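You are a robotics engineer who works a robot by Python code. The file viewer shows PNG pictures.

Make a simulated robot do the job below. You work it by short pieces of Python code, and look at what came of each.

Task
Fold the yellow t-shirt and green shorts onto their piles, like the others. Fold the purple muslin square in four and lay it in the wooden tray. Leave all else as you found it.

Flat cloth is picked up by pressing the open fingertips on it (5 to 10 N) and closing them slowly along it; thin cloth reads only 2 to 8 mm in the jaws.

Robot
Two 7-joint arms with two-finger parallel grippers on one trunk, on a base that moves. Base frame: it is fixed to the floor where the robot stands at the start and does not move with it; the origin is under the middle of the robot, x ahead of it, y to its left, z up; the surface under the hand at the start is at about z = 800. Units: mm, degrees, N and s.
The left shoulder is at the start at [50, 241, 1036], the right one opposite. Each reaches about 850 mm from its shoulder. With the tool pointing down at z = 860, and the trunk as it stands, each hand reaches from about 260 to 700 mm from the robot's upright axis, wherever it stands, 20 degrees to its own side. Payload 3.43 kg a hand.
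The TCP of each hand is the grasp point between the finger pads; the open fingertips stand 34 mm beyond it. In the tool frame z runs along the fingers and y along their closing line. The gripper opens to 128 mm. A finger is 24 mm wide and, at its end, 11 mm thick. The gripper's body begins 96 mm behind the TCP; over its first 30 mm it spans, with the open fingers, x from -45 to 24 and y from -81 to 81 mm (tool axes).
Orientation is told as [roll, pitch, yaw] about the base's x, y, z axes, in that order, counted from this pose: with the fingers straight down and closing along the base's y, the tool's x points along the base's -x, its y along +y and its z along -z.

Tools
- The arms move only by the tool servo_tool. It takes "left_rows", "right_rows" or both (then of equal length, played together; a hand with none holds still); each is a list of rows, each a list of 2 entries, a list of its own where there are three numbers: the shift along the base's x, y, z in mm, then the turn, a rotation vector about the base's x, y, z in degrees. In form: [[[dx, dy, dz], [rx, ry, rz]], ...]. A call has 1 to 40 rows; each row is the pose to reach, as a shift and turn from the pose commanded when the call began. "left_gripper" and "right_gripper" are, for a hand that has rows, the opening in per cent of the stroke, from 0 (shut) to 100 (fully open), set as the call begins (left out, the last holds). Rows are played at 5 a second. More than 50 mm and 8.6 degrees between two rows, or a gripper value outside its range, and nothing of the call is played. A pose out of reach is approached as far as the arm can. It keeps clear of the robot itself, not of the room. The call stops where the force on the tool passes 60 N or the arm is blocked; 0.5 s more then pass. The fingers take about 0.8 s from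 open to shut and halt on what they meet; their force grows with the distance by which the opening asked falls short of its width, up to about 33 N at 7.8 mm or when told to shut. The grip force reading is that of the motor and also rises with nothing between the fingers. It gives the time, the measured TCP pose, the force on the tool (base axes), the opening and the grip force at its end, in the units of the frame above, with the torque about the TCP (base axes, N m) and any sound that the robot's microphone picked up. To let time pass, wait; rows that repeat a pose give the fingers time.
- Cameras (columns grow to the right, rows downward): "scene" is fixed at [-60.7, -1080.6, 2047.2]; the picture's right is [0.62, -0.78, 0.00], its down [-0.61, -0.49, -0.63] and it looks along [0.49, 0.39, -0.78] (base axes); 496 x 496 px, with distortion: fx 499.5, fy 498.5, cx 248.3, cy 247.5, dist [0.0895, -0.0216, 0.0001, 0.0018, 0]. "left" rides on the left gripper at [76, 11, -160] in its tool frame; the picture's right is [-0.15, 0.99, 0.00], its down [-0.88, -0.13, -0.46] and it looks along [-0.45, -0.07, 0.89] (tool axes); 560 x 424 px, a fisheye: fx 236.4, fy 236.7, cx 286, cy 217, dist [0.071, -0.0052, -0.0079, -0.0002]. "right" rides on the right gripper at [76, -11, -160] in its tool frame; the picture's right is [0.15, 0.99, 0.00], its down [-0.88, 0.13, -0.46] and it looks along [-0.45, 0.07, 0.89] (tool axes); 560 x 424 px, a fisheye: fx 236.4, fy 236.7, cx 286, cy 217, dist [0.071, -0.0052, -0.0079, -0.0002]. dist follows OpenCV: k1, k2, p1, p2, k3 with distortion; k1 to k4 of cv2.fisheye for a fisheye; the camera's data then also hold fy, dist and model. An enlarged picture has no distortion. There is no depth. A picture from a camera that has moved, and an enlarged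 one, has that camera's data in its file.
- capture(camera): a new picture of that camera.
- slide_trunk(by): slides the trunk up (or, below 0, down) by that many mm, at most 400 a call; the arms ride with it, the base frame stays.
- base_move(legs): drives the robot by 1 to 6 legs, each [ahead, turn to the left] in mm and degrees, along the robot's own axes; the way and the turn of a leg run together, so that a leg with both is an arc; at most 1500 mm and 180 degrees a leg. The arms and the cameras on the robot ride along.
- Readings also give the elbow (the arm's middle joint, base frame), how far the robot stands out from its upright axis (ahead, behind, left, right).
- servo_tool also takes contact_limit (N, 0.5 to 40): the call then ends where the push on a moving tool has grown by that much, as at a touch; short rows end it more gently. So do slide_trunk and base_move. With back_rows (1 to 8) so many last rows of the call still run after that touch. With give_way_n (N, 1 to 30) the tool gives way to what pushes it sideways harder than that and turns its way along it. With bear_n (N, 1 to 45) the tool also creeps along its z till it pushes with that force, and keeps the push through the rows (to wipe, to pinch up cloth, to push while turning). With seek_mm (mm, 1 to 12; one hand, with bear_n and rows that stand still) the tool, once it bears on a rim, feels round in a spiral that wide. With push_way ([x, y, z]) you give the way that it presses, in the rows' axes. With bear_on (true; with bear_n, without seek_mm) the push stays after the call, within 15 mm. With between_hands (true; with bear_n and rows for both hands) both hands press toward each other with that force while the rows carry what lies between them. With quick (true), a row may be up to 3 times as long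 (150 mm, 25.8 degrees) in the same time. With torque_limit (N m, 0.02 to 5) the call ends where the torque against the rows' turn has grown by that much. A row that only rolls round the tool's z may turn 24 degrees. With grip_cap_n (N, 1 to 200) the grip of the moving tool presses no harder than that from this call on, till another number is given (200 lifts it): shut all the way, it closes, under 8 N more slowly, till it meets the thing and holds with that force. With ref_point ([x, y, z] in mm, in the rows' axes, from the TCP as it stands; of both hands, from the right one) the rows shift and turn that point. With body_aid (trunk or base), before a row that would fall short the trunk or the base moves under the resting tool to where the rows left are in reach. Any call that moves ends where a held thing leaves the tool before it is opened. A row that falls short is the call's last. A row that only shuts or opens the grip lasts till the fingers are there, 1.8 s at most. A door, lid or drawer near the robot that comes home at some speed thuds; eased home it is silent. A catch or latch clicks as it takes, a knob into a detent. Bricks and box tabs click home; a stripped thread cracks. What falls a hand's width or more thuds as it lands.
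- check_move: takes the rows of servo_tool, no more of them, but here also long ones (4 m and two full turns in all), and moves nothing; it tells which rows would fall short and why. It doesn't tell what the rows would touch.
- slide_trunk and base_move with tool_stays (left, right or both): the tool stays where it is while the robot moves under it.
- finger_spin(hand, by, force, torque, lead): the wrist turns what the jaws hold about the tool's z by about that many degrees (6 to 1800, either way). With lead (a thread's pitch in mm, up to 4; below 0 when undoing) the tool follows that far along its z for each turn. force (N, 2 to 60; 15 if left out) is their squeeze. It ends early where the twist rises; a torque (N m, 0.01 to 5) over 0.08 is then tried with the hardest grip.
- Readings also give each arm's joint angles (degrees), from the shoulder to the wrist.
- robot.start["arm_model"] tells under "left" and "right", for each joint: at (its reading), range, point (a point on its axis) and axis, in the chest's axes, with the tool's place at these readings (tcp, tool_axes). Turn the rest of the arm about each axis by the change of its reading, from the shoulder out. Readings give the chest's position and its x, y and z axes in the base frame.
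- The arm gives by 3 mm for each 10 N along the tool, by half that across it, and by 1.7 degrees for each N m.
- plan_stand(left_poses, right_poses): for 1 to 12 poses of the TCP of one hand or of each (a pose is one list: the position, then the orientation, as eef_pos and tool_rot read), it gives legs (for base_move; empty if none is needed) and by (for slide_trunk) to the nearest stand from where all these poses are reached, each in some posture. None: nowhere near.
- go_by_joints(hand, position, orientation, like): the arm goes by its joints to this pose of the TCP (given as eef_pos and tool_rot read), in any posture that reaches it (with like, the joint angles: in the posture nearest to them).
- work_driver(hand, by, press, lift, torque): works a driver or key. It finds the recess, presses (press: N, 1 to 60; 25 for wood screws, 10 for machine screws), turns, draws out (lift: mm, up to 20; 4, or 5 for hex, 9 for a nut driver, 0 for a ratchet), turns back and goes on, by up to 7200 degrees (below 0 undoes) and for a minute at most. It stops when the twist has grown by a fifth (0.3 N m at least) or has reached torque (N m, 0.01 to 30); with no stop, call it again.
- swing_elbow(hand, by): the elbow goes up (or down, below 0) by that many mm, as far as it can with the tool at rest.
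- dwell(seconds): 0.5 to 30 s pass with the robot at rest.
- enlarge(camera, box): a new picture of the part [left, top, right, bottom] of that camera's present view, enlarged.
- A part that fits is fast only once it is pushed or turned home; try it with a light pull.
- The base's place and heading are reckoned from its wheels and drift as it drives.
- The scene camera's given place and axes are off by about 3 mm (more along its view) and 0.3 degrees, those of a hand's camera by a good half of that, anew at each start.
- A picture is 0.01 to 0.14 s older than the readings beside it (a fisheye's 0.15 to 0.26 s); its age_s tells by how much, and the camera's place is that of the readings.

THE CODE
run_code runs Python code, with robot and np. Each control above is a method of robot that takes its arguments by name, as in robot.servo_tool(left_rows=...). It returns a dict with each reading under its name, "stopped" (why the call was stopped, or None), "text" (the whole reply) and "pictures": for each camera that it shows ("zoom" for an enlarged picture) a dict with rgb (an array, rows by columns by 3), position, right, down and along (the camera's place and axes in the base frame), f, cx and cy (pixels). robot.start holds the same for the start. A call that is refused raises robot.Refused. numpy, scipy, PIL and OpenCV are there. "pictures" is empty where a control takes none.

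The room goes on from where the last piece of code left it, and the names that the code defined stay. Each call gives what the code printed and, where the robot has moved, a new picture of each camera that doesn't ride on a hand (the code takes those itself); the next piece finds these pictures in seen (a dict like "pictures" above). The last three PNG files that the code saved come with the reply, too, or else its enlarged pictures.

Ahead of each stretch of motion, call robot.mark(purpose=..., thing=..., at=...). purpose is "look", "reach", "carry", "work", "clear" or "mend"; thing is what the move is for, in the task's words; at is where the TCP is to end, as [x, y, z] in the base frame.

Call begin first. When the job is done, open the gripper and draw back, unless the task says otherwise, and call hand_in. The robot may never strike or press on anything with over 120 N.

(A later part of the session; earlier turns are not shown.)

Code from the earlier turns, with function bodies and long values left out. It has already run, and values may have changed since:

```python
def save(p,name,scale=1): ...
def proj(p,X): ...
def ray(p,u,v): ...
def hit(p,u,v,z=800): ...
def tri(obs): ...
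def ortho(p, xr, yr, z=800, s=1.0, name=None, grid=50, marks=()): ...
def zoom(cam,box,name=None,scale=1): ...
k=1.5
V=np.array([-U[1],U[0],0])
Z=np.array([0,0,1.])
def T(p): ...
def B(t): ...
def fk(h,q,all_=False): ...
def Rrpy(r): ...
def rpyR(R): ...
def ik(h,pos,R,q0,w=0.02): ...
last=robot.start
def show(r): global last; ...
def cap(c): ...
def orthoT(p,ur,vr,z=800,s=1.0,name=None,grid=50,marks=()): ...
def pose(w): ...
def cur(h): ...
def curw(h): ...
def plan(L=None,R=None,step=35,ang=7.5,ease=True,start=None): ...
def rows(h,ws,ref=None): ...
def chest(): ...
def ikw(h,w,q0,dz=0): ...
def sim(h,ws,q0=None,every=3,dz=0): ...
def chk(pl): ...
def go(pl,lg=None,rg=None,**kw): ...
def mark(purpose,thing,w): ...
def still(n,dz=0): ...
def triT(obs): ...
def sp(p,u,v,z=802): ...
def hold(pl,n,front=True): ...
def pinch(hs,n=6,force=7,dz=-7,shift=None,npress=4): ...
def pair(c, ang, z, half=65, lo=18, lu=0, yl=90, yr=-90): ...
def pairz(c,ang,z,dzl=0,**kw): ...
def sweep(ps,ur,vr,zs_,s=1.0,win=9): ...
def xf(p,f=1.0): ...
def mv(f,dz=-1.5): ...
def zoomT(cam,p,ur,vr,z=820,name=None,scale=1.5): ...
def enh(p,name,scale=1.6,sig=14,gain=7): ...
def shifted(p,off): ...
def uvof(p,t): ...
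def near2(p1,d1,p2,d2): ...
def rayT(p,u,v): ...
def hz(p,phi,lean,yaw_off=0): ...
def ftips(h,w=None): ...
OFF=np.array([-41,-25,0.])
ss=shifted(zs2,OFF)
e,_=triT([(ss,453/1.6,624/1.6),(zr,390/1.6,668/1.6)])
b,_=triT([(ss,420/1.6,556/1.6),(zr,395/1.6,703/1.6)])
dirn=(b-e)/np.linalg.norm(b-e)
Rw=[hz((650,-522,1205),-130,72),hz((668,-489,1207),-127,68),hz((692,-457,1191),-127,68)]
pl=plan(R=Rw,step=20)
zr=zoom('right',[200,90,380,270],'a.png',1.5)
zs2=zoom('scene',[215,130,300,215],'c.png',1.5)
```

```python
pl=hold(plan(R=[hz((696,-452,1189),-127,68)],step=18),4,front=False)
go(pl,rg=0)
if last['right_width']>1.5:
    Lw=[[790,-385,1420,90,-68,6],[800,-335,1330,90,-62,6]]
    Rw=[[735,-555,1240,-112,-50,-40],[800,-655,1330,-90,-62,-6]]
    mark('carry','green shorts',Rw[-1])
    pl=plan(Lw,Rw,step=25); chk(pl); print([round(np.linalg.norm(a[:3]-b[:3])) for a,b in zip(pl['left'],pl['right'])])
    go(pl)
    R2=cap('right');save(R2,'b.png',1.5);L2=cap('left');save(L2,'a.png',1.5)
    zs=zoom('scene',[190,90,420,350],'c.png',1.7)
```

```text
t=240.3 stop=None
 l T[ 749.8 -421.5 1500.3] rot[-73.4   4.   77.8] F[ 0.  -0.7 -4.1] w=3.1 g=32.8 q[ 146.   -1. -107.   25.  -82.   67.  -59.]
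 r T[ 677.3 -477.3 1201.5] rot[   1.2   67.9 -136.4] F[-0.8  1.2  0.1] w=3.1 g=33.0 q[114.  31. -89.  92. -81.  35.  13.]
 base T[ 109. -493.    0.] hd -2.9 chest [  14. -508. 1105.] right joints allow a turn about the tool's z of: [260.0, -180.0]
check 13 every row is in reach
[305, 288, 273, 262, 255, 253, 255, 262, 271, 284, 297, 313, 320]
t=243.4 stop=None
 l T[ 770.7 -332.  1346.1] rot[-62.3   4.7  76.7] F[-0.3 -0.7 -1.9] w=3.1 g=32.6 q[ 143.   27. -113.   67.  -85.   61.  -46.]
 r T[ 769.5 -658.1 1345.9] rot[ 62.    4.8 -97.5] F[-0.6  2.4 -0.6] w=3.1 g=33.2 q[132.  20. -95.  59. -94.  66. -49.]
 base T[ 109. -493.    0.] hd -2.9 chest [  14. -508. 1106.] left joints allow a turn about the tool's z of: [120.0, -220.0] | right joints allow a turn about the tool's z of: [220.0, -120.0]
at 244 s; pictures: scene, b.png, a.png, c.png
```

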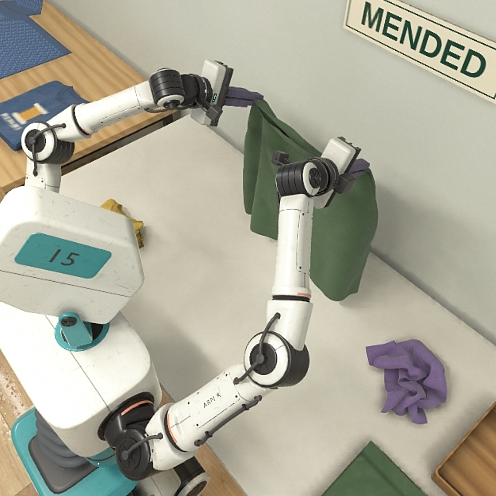

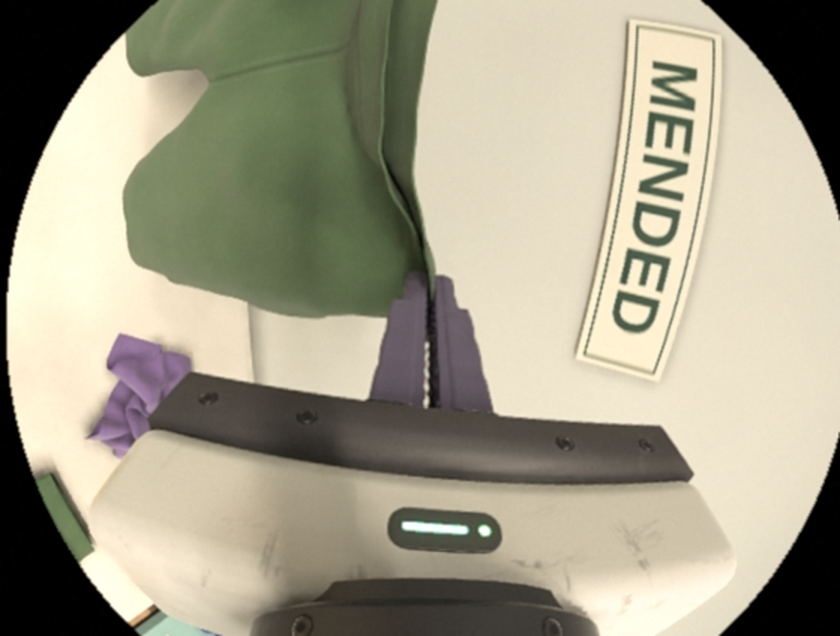

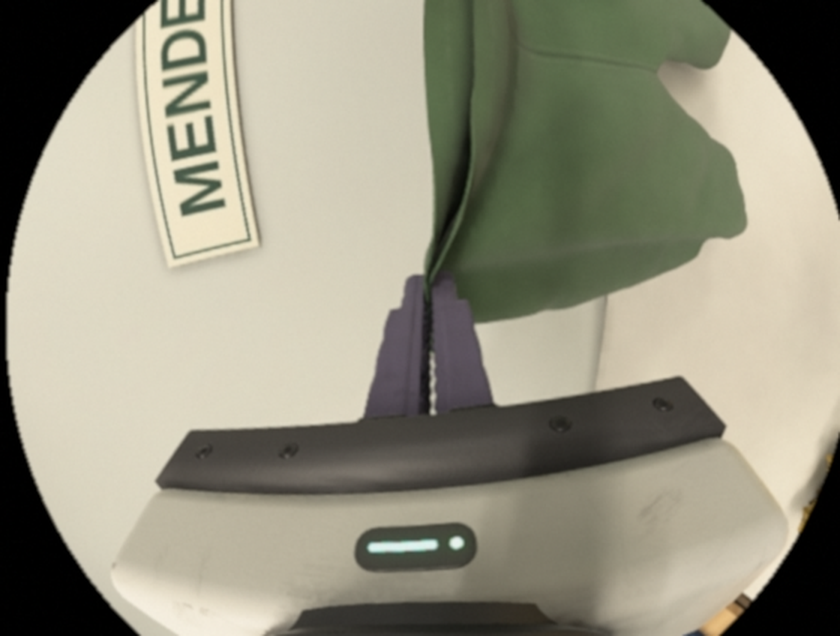

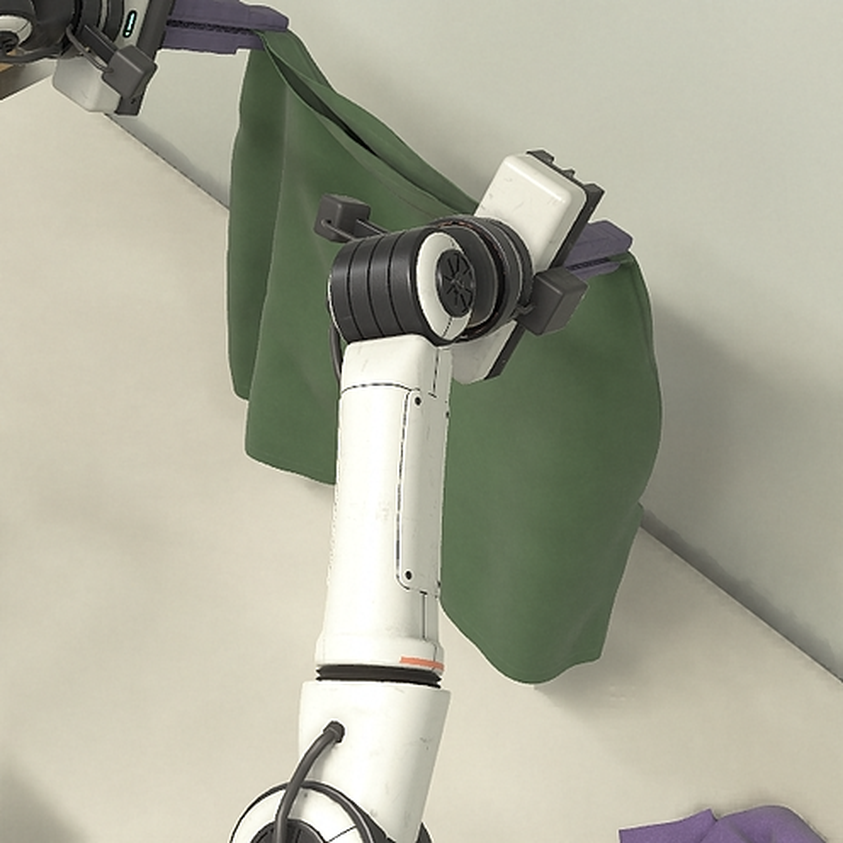

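```python
R2=cap('right');L2=cap('left')
print('crotch',triT([(L2,657/k,68/k),(R2,209/k,82/k)]))
print('waist seam',triT([(L2,520/k,42/k),(R2,347/k,48/k)]))
zl=zoom('left',[330,0,520,220],'a.png',1.5); zr=zoom('right',[60,0,250,220],'b.png',1.5)
print([(z,sp(zs,530*1.5/1.7,682*1.5/1.7,z=z)[:2].tolist()) for z in (820,850,880,910,940)])
print([(z,sp(R2,132,258,z=z)[:2].tolist()) for z in (820,850,880,910,940)])
```

```text
crotch (array([ 799., -501., 1079.]), array([4.1, 4.1]))
waist seam (array([ 823., -497., 1231.]), array([3.5, 3.5]))
[(820, [805.0, -674.0]), (850, [787.0, -685.0]), (880, [770.0, -695.0]), (910, [752.0, -705.0]), (940, [735.0, -716.0])]
[(820, [803.0, -705.0]), (850, [794.0, -700.0]), (880, [785.0, -694.0]), (910, [775.0, -689.0]), (940, [766.0, -683.0])]
at 248 s; pictures: a.png, b.png
```

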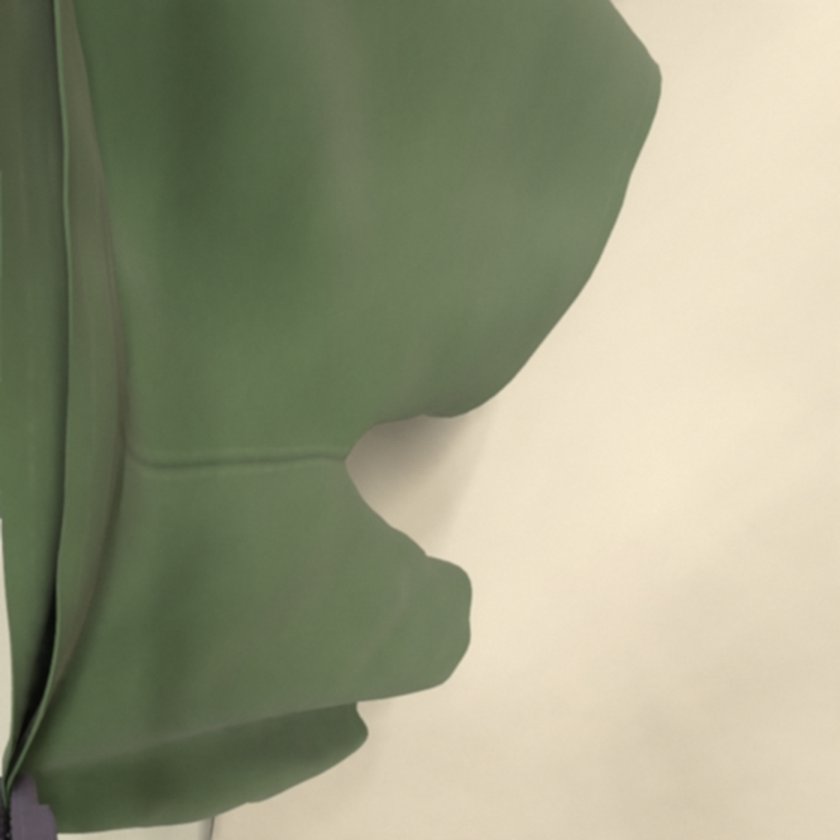

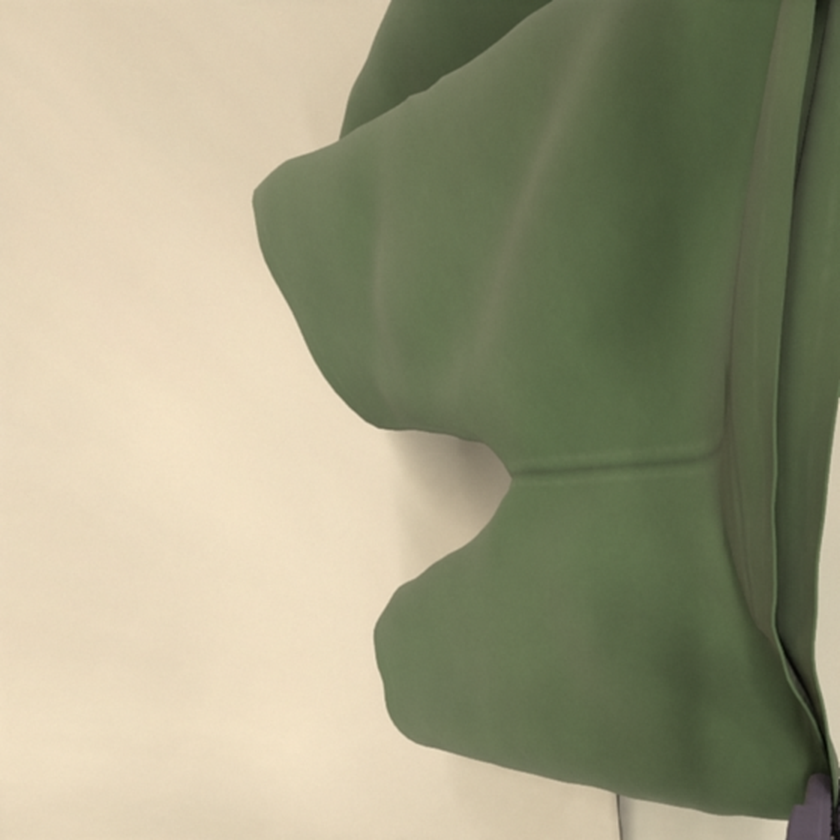

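```python
def sym(u,z,l,half=170,v=-495,lo=5): return [u,v+half,z,90,l,lo],[u,v-half,z,-90,l,-lo]
ws=[sym(860,1305,-68,168),sym(890,1280,-70),sym(870,1256,-68),sym(800,1200,-60),sym(650,1050,-42),sym(520,915,-25),sym(450,842,-16),sym(415,815,-12)]
mark('work','green shorts',ws[-1][0])
pl=plan([w[0] for w in ws],[w[1] for w in ws],step=27); chk(pl)
go({h:w[:5] for h,w in pl.items()})
f=np.array(last['right_wrist_force'])-np.array(last['left_wrist_force']); print('tension',f@V/2)
if f@V/2<8:
    go({h:w[5:] for h,w in pl.items()})
R2=cap('right');save(R2,'b.png',1.5);L2=cap('left');save(L2,'a.png',1.5)
zs=zoom('scene',[150,170,410,430],'c.png',1.7)
```

```text
check 29 left hand would fall short: row 26, 27, 28, 29 (row 26: joint 4 at its end (1 is at the shoulder); short by 10.0 mm and 1.0 degrees; the last pose is in reach with the trunk moved by 100.0 mm; with body_aid the robot looks for a place from which the rows are in reach)
t=249.6 stop=None
 l T[ 851.  -324.3 1279.9] rot[-69.1   3.9  76.7] F[-0.6 -3.5 -2.5] w=3.1 g=32.4 q[ 134.   26. -120.   66.  -96.   44.  -38.]
 r T[ 851.4 -666.2 1278.8] rot[ 69.8   4.3 -97.2] F[0.2 4.8 0. ] w=3.1 g=32.5 q[ 123.   20. -101.   58. -105.   48.  -43.]
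 base T[ 109. -493.    0.] hd -2.9 chest [  14. -508. 1105.] left joints allow a turn about the tool's z of: [130.0, -210.0] | right joints allow a turn about the tool's z of: [220.0, -130.0]
tension 4.154643793470738
t=254.3 stop=None
 l T[ 468.5 -322.4  903.4] rot[-19.9   4.9  79.1] F[ 0.  -3.8  0.5] w=3.1 g=33.2 q[ 127.   56. -124.  144. -101.   67.    1.]
 r T[ 457.6 -667.1  892.1] rot[ 18.2   4.8 -99.4] F[0.8 3.9 1.5] w=3.1 g=33.7 q[ 117.   49. -116.  140. -101.   67.   -1.]
 base T[ 109. -493.    0.] hd -2.9 chest [  14. -508. 1106.] left hand out of reach, approached as far as the arm can: row 21 (row 21: joint 4 at its end (1 is at the shoulder); short by 16.0 mm and 1.0 degrees) | left joints allow a turn about the tool's z of: [170.0, -170.0] | right joints allow a turn about the tool's z of: [170.0, -170.0]
at 254 s; pictures: scene, b.png, a.png, c.png
```

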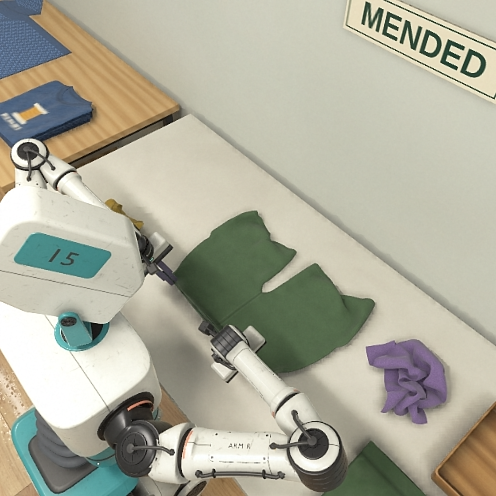

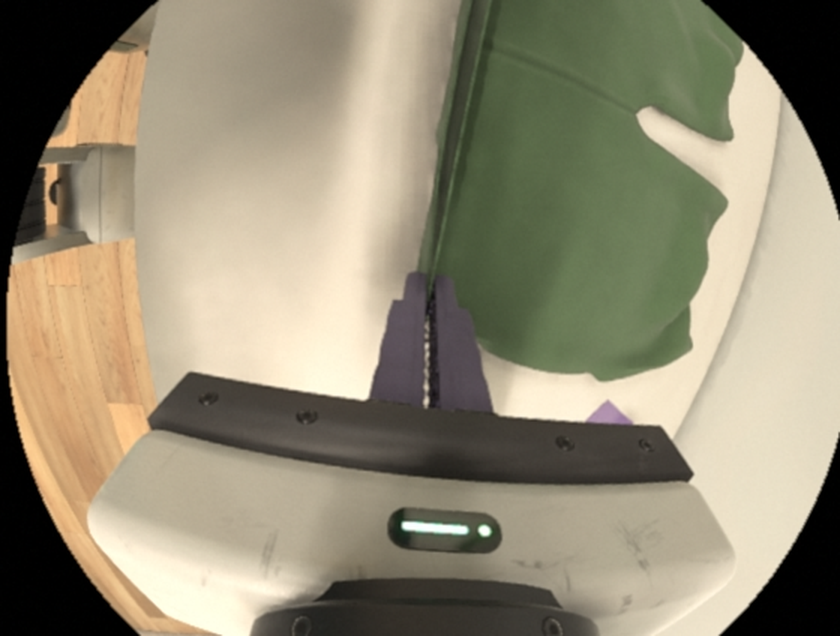

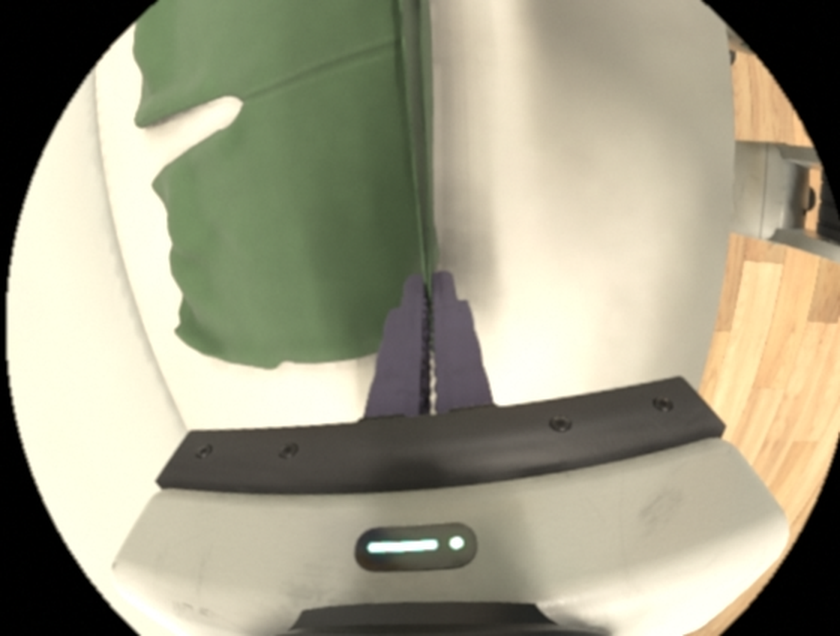

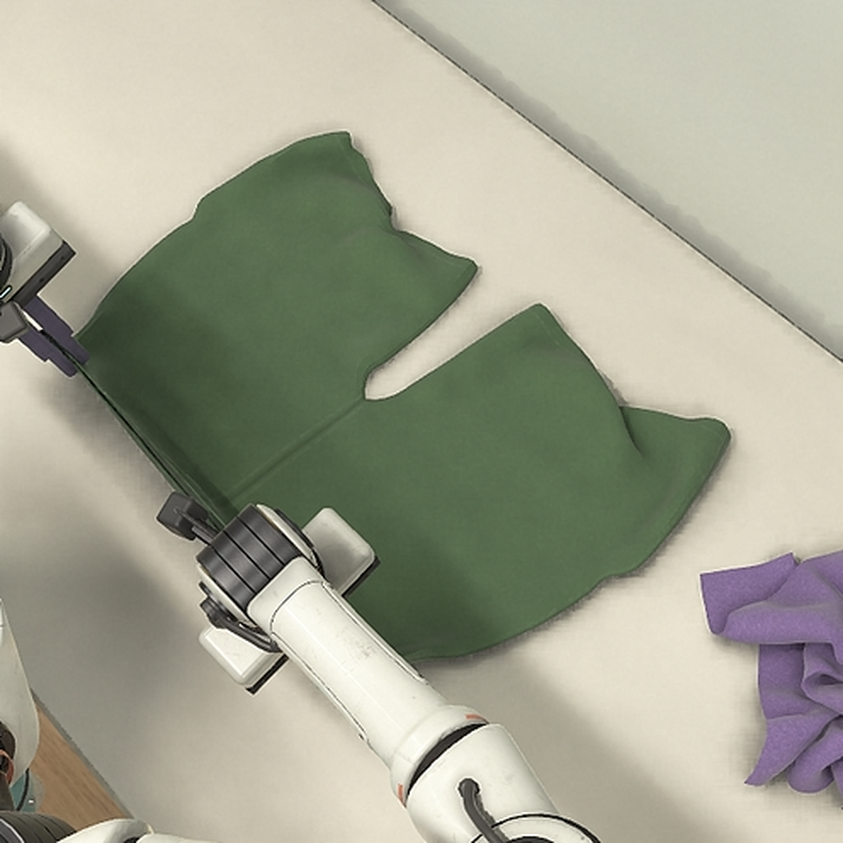

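```python
ws=[sym(458,842,-12,169),sym(440,820,-6,168)]
pl=plan([w[0] for w in ws],[w[1] for w in ws],step=22); chk(pl)
go(pl)
show(robot.base_move(legs=[[-80,0]]))
R2=cap('right');save(R2,'b.png',1.5);L2=cap('left');save(L2,'a.png',1.5)
zs=zoom('scene',[150,180,400,430],'c.png',1.7)
```

```text
check 4 every row is in reach
t=255.5 stop=None
 l T[ 436.3 -323.5  853.6] rot[-5.9  4.6 79.7] F[ 1.4 -1.7 -0.3] w=3.1 g=33.4 q[ 117.   55. -123.  139.  -94.   66.   -5.]
 r T[ 436.2 -667.   853.7] rot[   5.9    4.9 -100.1] F[ 0.8  2.5 -0.1] w=3.1 g=33.4 q[ 112.   47. -117.  134.  -92.   66.   -8.]
 base T[ 109. -493.    0.] hd -2.9 chest [  14. -508. 1106.] left joints allow a turn about the tool's z of: [160.0, -170.0] | right joints allow a turn about the tool's z of: [180.0, -160.0]
t=256.7 stop=None
 l T[ 358.3 -320.4  853.8] rot[-5.8  4.6 79.4] F[ 0.8 -1.8  0.9] w=3.1 g=32.5 q[ 117.   55. -123.  139.  -94.   66.   -5.]
 r T[ 356.3 -664.1  853.8] rot[   6.     5.  -100.2] F[0.  3.3 1.3] w=3.1 g=33.2 q[ 112.   47. -117.  134.  -93.   66.   -8.]
 base T[  26. -496.    0.] hd -2.9 chest [ -63. -490. 1106.]
at 257 s; pictures: scene, b.png, a.png, c.png
```

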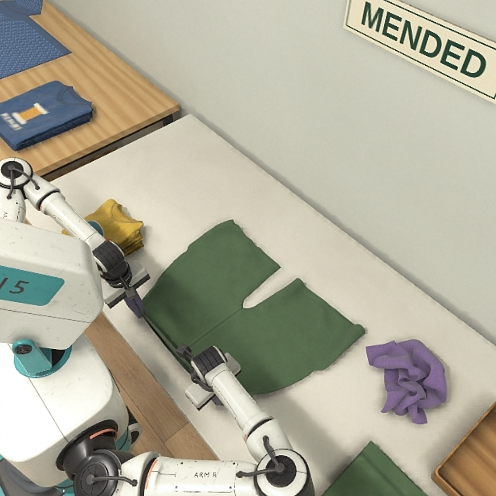

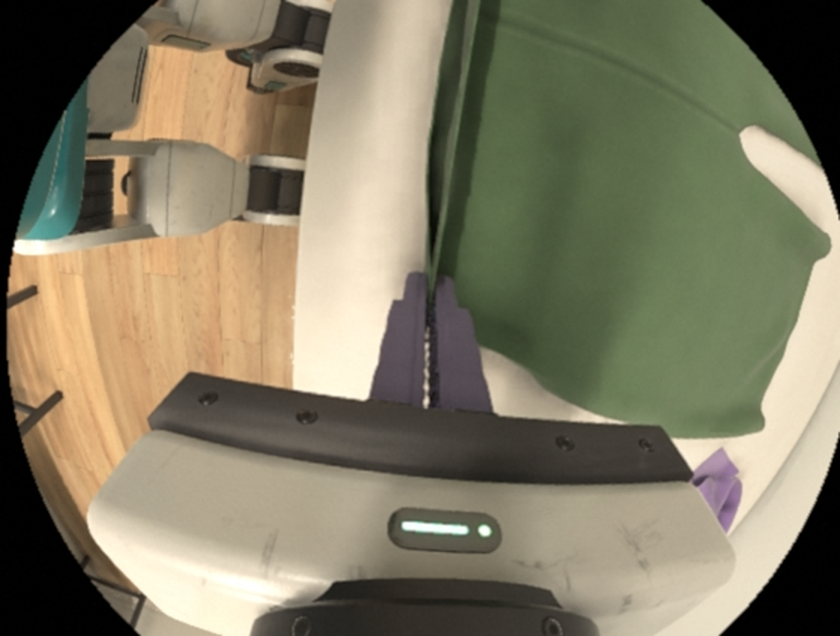

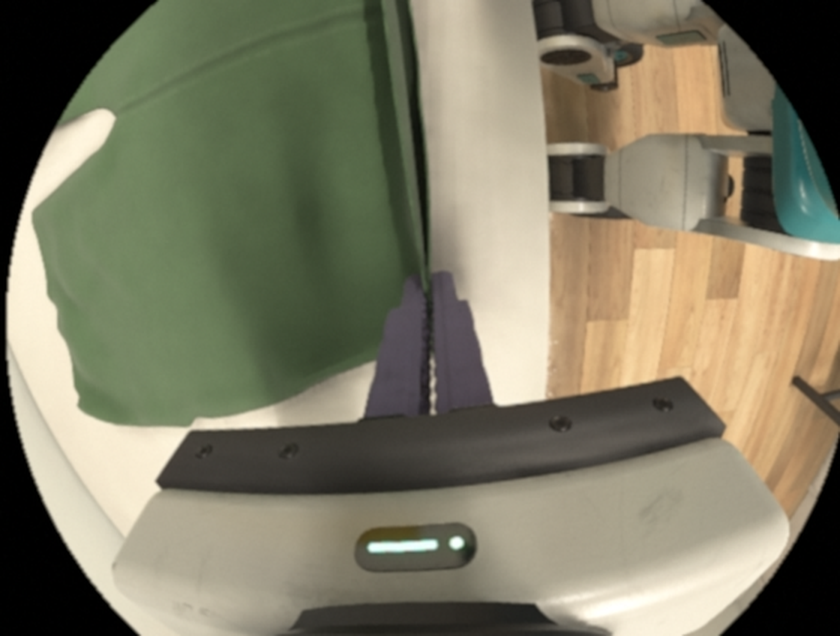

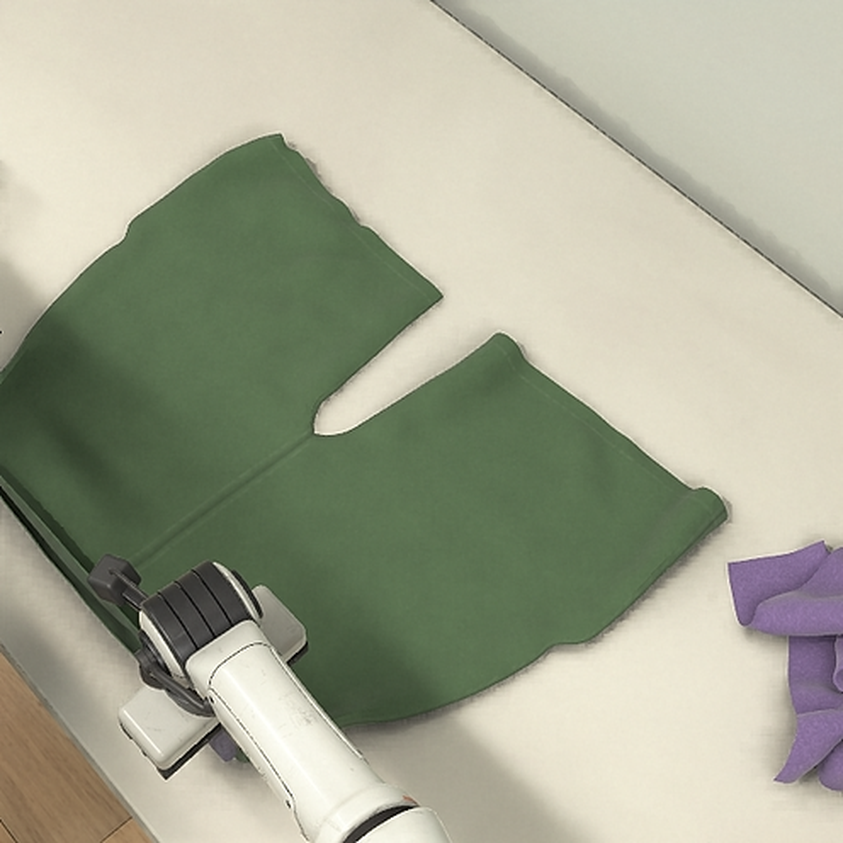

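```python
print(sp(zs,313*1.5/1.7,433*1.5/1.7,803),sp(zs,140*1.5/1.7,562*1.5/1.7,803))
Lw=[[356,-324,865,92,-5,5],[358,-400,915,135,-5,3],[360,-490,900,178,-6,0]]
Rw=[[354,-660,865,-88,-5,-5],[480,-620,915,-45,0,-3],[585,-505,900,-2,7,0]]
mark('reach','green shorts',Lw[-1])
pl=hold(plan(Lw,Rw,step=35,ang=8),3); chk(pl)
go(pl,56,56)
R2=cap('right');L2=cap('left')
orthoT(L2,(280,700),(-750,-250),803,1.8,'a.png',50)
orthoT(R2,(380,850),(-750,-250),803,1.8,'b.png',50)
zs=zoom('scene',[130,180,400,450])
orthoT(shifted(zs,OFF),(260,880),(-850,-150),803,1.4,'c.png',50)
```

```text
[ 588. -504.  803.] [ 402. -505.  803.]
check 17 every row is in reach
t=262.1 stop=None
 l T[ 357.2 -489.4  933.5] rot[ -0.4   6.  167.9] F[0.8 0.1 0.1] w=56.2 g=0.0 q[ 130.   12. -114.  119.  -65.   63.   94.]
 r T[ 590.2 -505.1  933.4] rot[ -0.1   7.  -12.4] F[ 0.6  0.  -0.4] w=55.8 g=0.0 q[  99.  -14. -100.   24.  -71.   99. -143.]
 base T[  25. -496.    0.] hd -2.9 chest [ -63. -490. 1106.] left joints allow a turn about the tool's z of: [270.0, -130.0] | right joints allow a turn about the tool's z of: [320.0, -30.0]
at 262 s; pictures: scene, a.png, b.png, c.png
```

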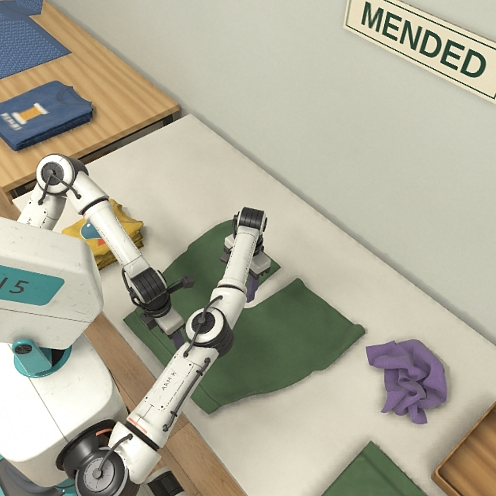

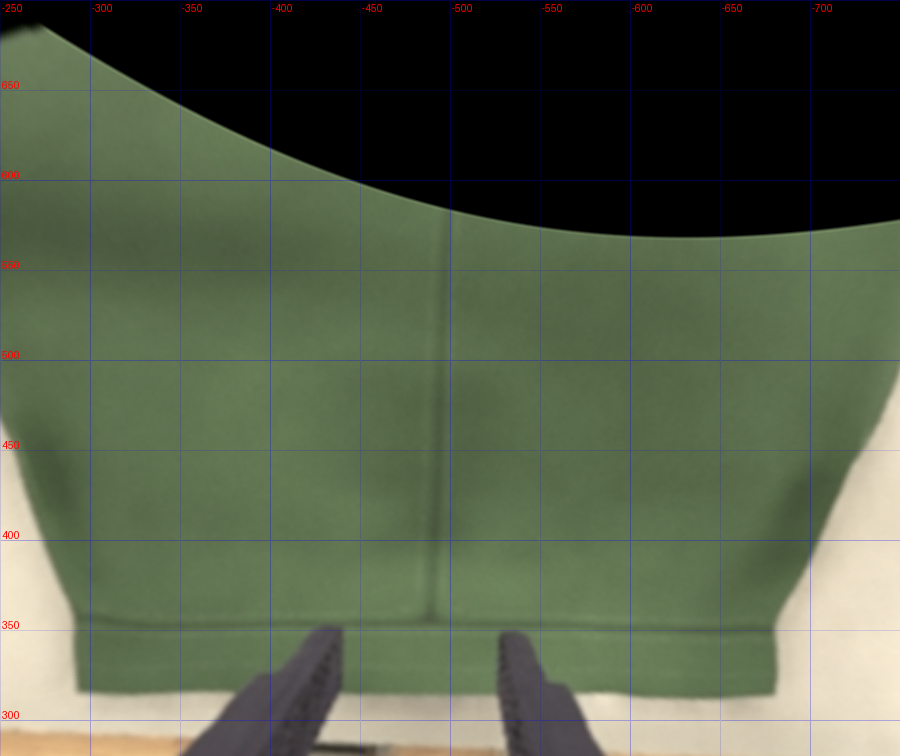

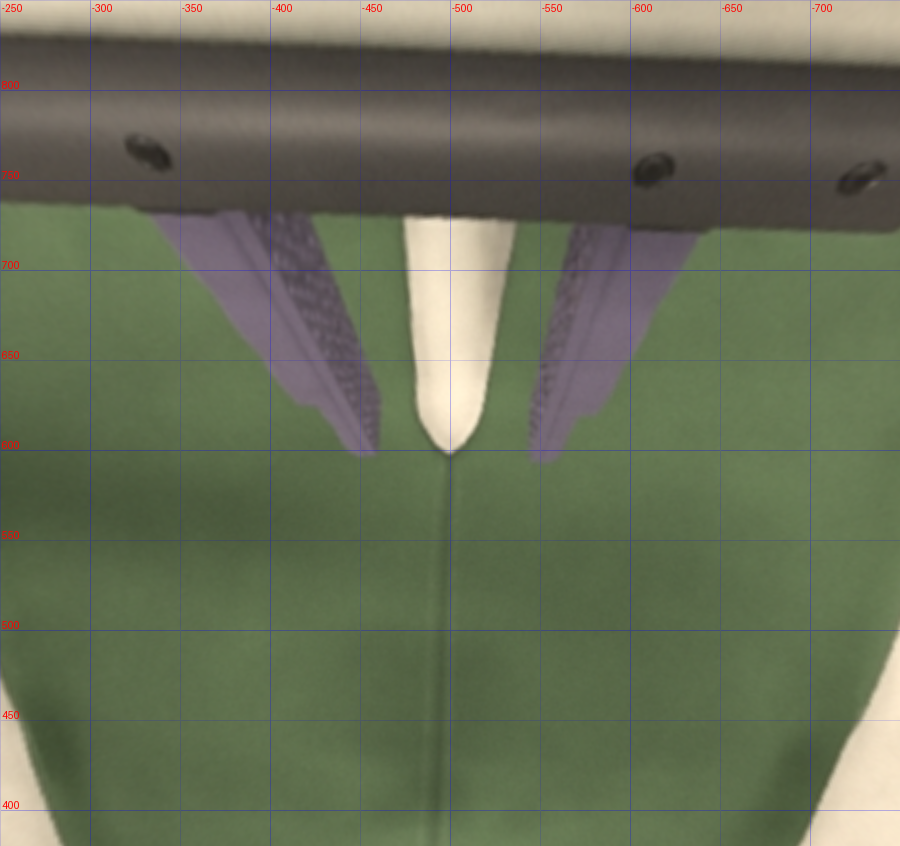

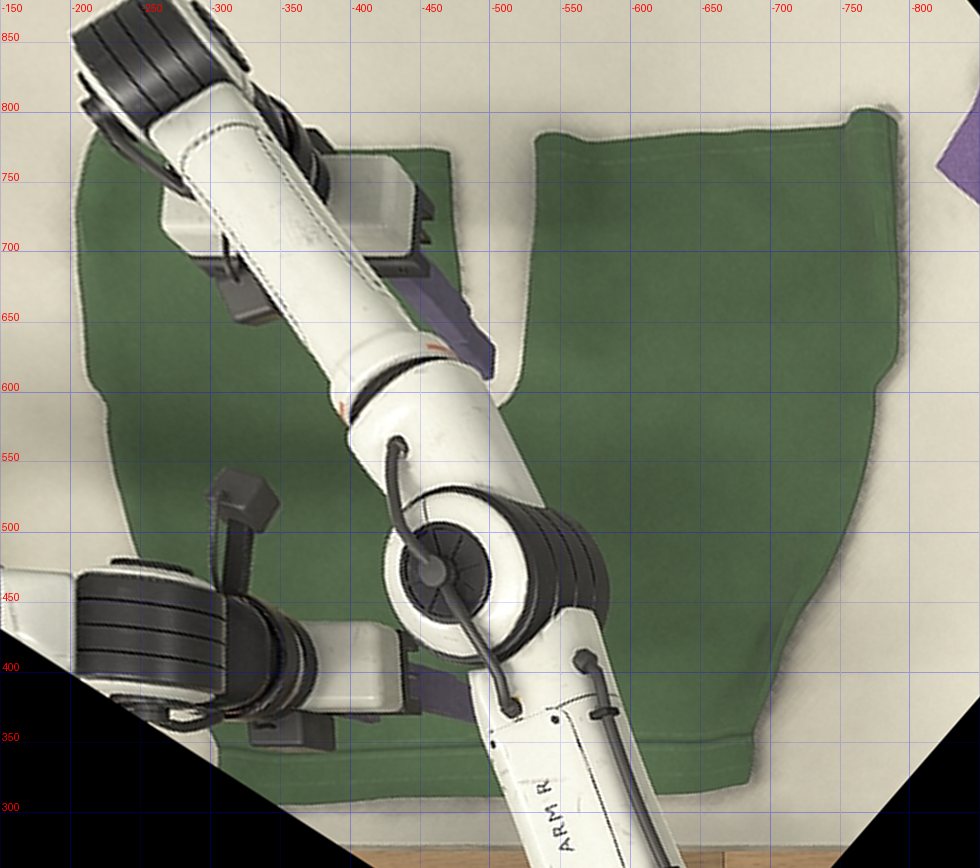

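```python
orthoT(R2,(650,800),(-620,-400),803,4,'b.png',25)
gL=[336,-487,812,177.3,-3,0]; gR=[745,-506,817,-2.7,-29,1.4]
mark('reach','green shorts',gR)
pl=plan([[345,-488,870,177.5,-4,0],[337,-487,838,177.3,-3,0],gL],[[670,-505,885,-2.5,-13,0],[738,-506,845,-2.7,-28,1.4],gR],step=30); chk(pl)
go(pl,56,104)
R2=cap('right');orthoT(R2,(600,850),(-650,-350),803,3,'a.png',25,[gR])
zs=zoom('scene',[220,230,340,330],'c.png',1.5)
```

```text
check 8 every row is in reach
t=264.0 stop=None
 l T[ 333.8 -487.   845.1] rot[  0.    2.7 166.6] F[-0.7 -0.5  0. ] w=56.2 g=0.1 q[ 122.    7. -122.  122.  -76.   53.  102.]
 r T[ 728.6 -505.5  847.1] rot[ -0.3 -29.1 -12.8] F[-0.3  0.8  1.8] w=103.7 g=0.2 q[  90.  -14. -112.   27.  -92.   59. -133.]
 base T[  25. -496.    0.] hd -2.9 chest [ -63. -490. 1106.] left joints allow a turn about the tool's z of: [270.0, -100.0] | right joints allow a turn about the tool's z of: [300.0, -40.0]
at 264 s; pictures: scene, b.png, a.png, c.png
```

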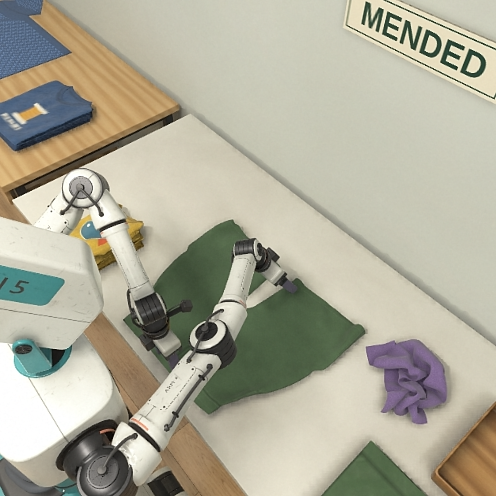

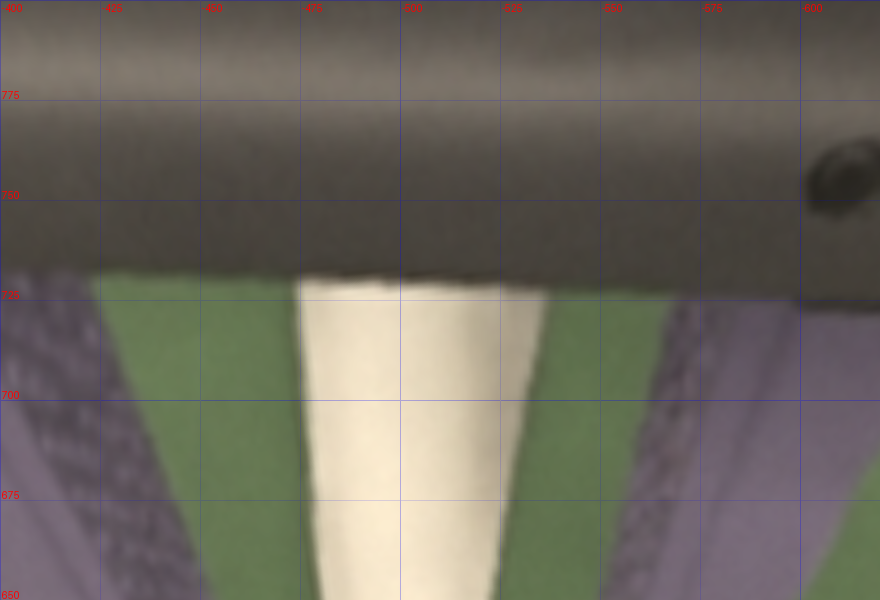

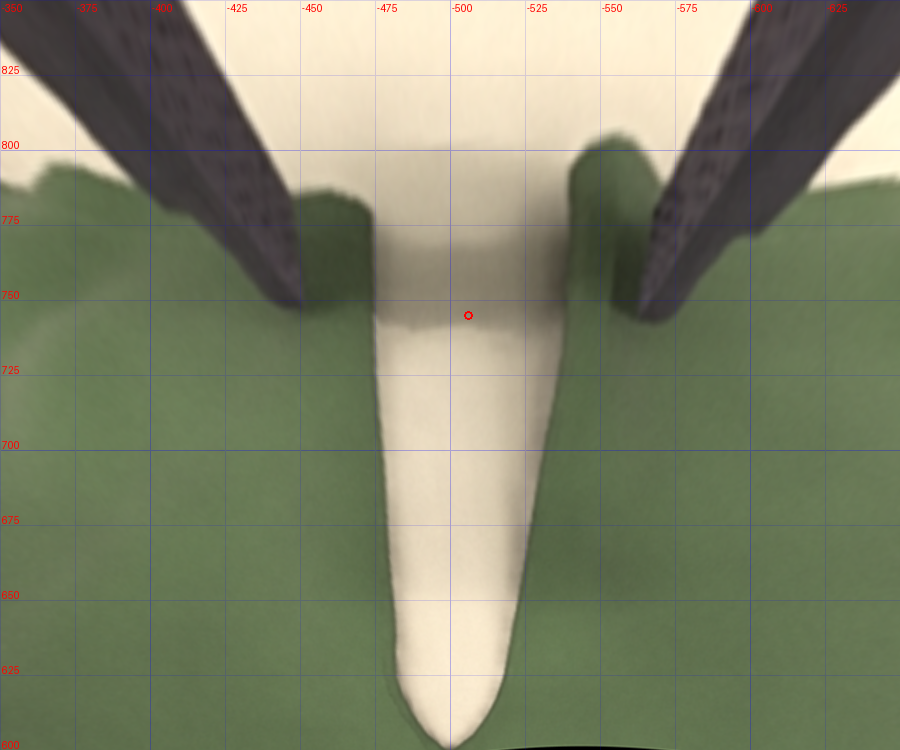

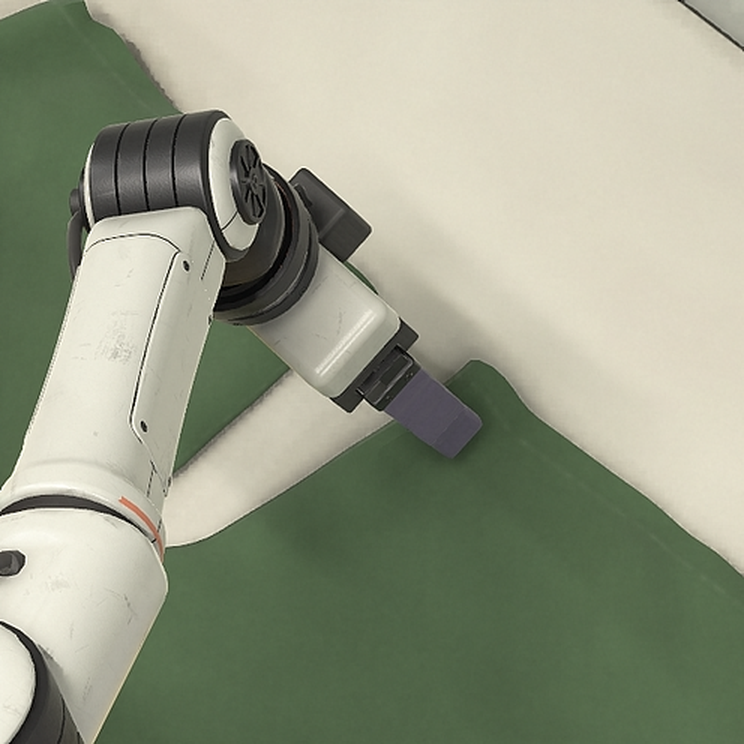

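```python
pinch(['left','right'],dz=-6,shift={'left':(0,0),'right':(8,-1)},n=7)
R2=cap('right');L2=cap('left');save(R2,'b.png',1.5);save(L2,'a.png',1.5)
zs=zoom('scene',[130,180,400,450],'c.png',1.6)
```

```text
t=265.5 stop=stopped in row 4 (right hand): the arm was blocked (upper arm on the robot's body); the commanded pose is now the measured one
 l T[ 334.2 -486.7  837.3] rot[  0.    2.8 166.6] F[2.1 0.8 2.7] w=56.2 g=0.2 q[ 121.    6. -123.  122.  -78.   52.  103.]
 r T[ 737.2 -506.9  839.4] rot[ -0.3 -29.  -12.8] F[0.9 1.7 1.7] w=103.7 g=0.1 q[  86.  -20. -110.   13.  -90.   58. -142.]
 base T[  25. -496.    0.] hd -2.9 chest [ -63. -490. 1106.] left joints allow a turn about the tool's z of: [270.0, -90.0] | right joints allow a turn about the tool's z of: [0.0, -30.0] | the right upper arm leant on something, up to 26 N | stops so far: 1 | stopped in row 4 (right hand): the arm was blocked (upper arm on the robot's body); the commanded pose is now the measured one
t=266.4 stop=stopped in row 1 (right hand): the arm was blocked (upper arm on the robot's body); the commanded pose is now the measured one
 l T[ 334.1 -486.9  837.1] rot[  0.    2.9 166.6] F[2.3 0.6 2.2] w=46.4 g=0.6 q[ 121.    6. -123.  122.  -78.   52.  103.]
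 r T[ 738.  -508.5  839.5] rot[ -0.3 -29.1 -12.8] F[-0.4  2.3  0.8] w=76.0 g=0.4 q[  86.  -20. -110.   13.  -90.   58. -142.]
 base T[  25. -496.    0.] hd -2.9 chest [ -63. -490. 1106.] left joints allow a turn about the tool's z of: [270.0, -90.0] | right joints allow a turn about the tool's z of: [0.0, -30.0] | the right upper arm leant on something, up to 32 N | hardest press of base, trunk or arm so far: 31 N | stops so far: 2 | stopped in row 1 (right hand): the arm was blocked (upper arm on the robot's body); the commanded pose is now the measured one
at 268 s; hardest press of base, trunk or arm so far: 31 N; pictures: scene, b.png, a.png, c.png
```

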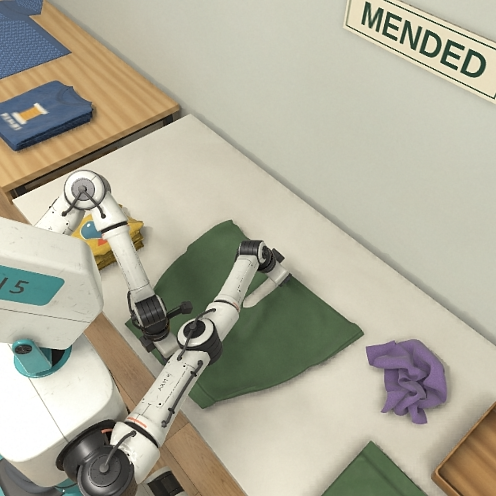

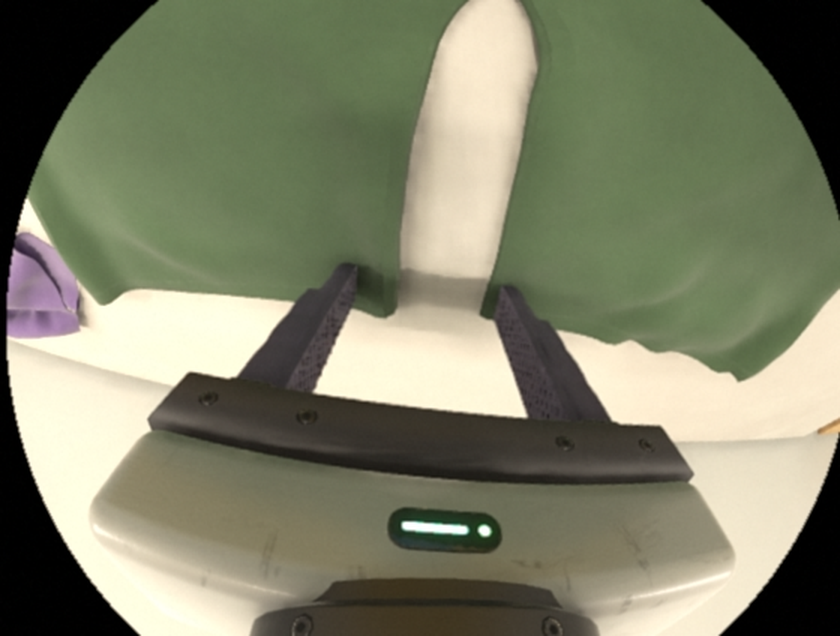

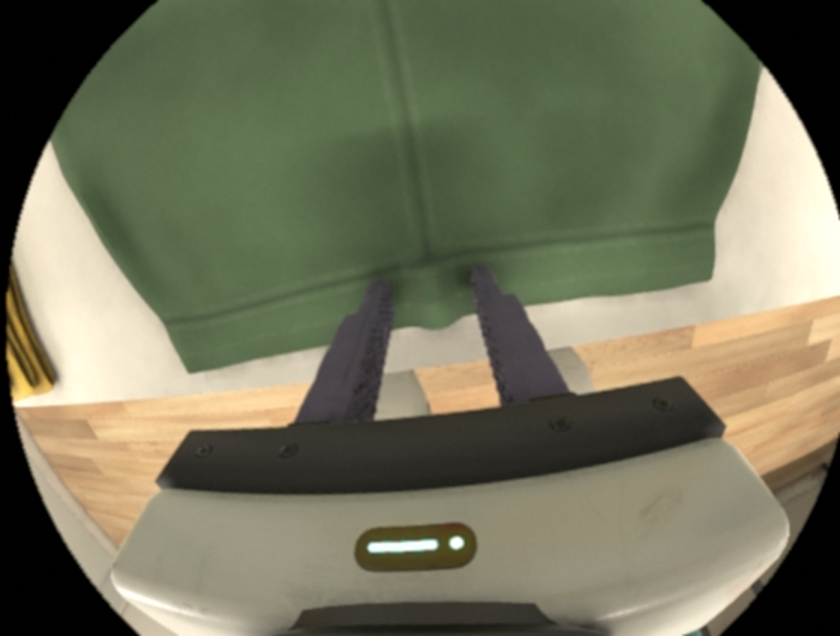

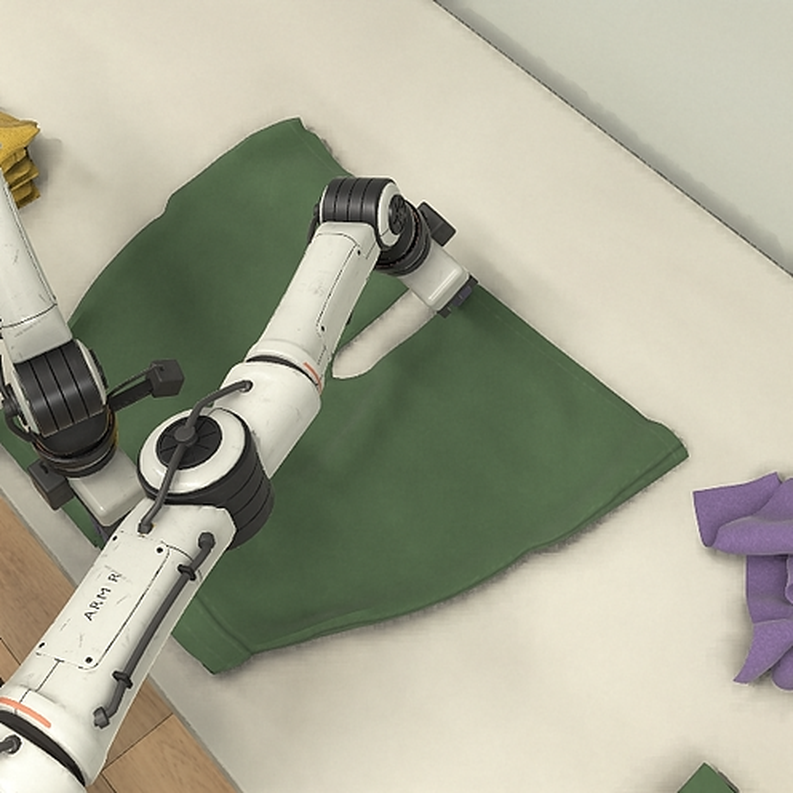

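```python
orthoT(R2,(600,850),(-650,-350),803,3,'a.png',25)
def pinch(hs,n=6,force=7,dz=-7,shift=None,npress=4):
    kw={h+'_rows':[[(B([*(shift[h] if shift else (0,0)),0])+dz*Z).round(2).tolist(),[0,0,0]]]*npress for h in hs}
    r=robot.servo_tool(**kw,bear_n=force); show(r)
    if r['stopped']: return r
    kw={h+'_rows':still(n) for h in hs}; kw.update({h+'_gripper':0 for h in hs})
    return show(robot.servo_tool(**kw,bear_n=force,grip_cap_n=33))
gR=[748,-501,821,-2.7,-41,0]
mark('mend','green shorts',gR)
pl=plan(R=[[748,-506,826,-2.7,-33,1],[747,-502,828,-2.7,-41,0]],step=12); sim('right',pl['right'],every=1); sim('right',[[752,-501,808,-2.7,-41,0]]); chk(pl)
```

```text
r 0 [ 752 -509  815   -3  -29    2] q [  88  -16 -111   21  -91   58 -138] e0.0 elb [ 360 -647 1089] wr [ 620 -502 1050]
r 1 [ 749 -507  824   -3  -32    1] q [  92  -11 -113   34  -94   56 -127] e0.0 elb [ 368 -676 1107] wr [ 606 -502 1054]
r 2 [ 747 -503  828   -3  -38    0] q [  95   -6 -117   49 -104   51 -112] e0.0 elb [ 371 -702 1121] wr [ 580 -502 1040]
r 3 [ 747 -502  828   -3  -41    0] q [  95   -5 -119   53 -108   49 -106] e0.0 elb [ 372 -708 1125] wr [ 570 -502 1032]
r 0 [ 752 -501  808   -3  -41    0] q [  91   -6 -117   49 -111   49 -107] e0.0 elb [ 372 -702 1104] wr [ 575 -501 1012]
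check 4 every row is in reach
at 268 s; hardest press of base, trunk or arm so far: 31 N; pictures: scene, a.png
```

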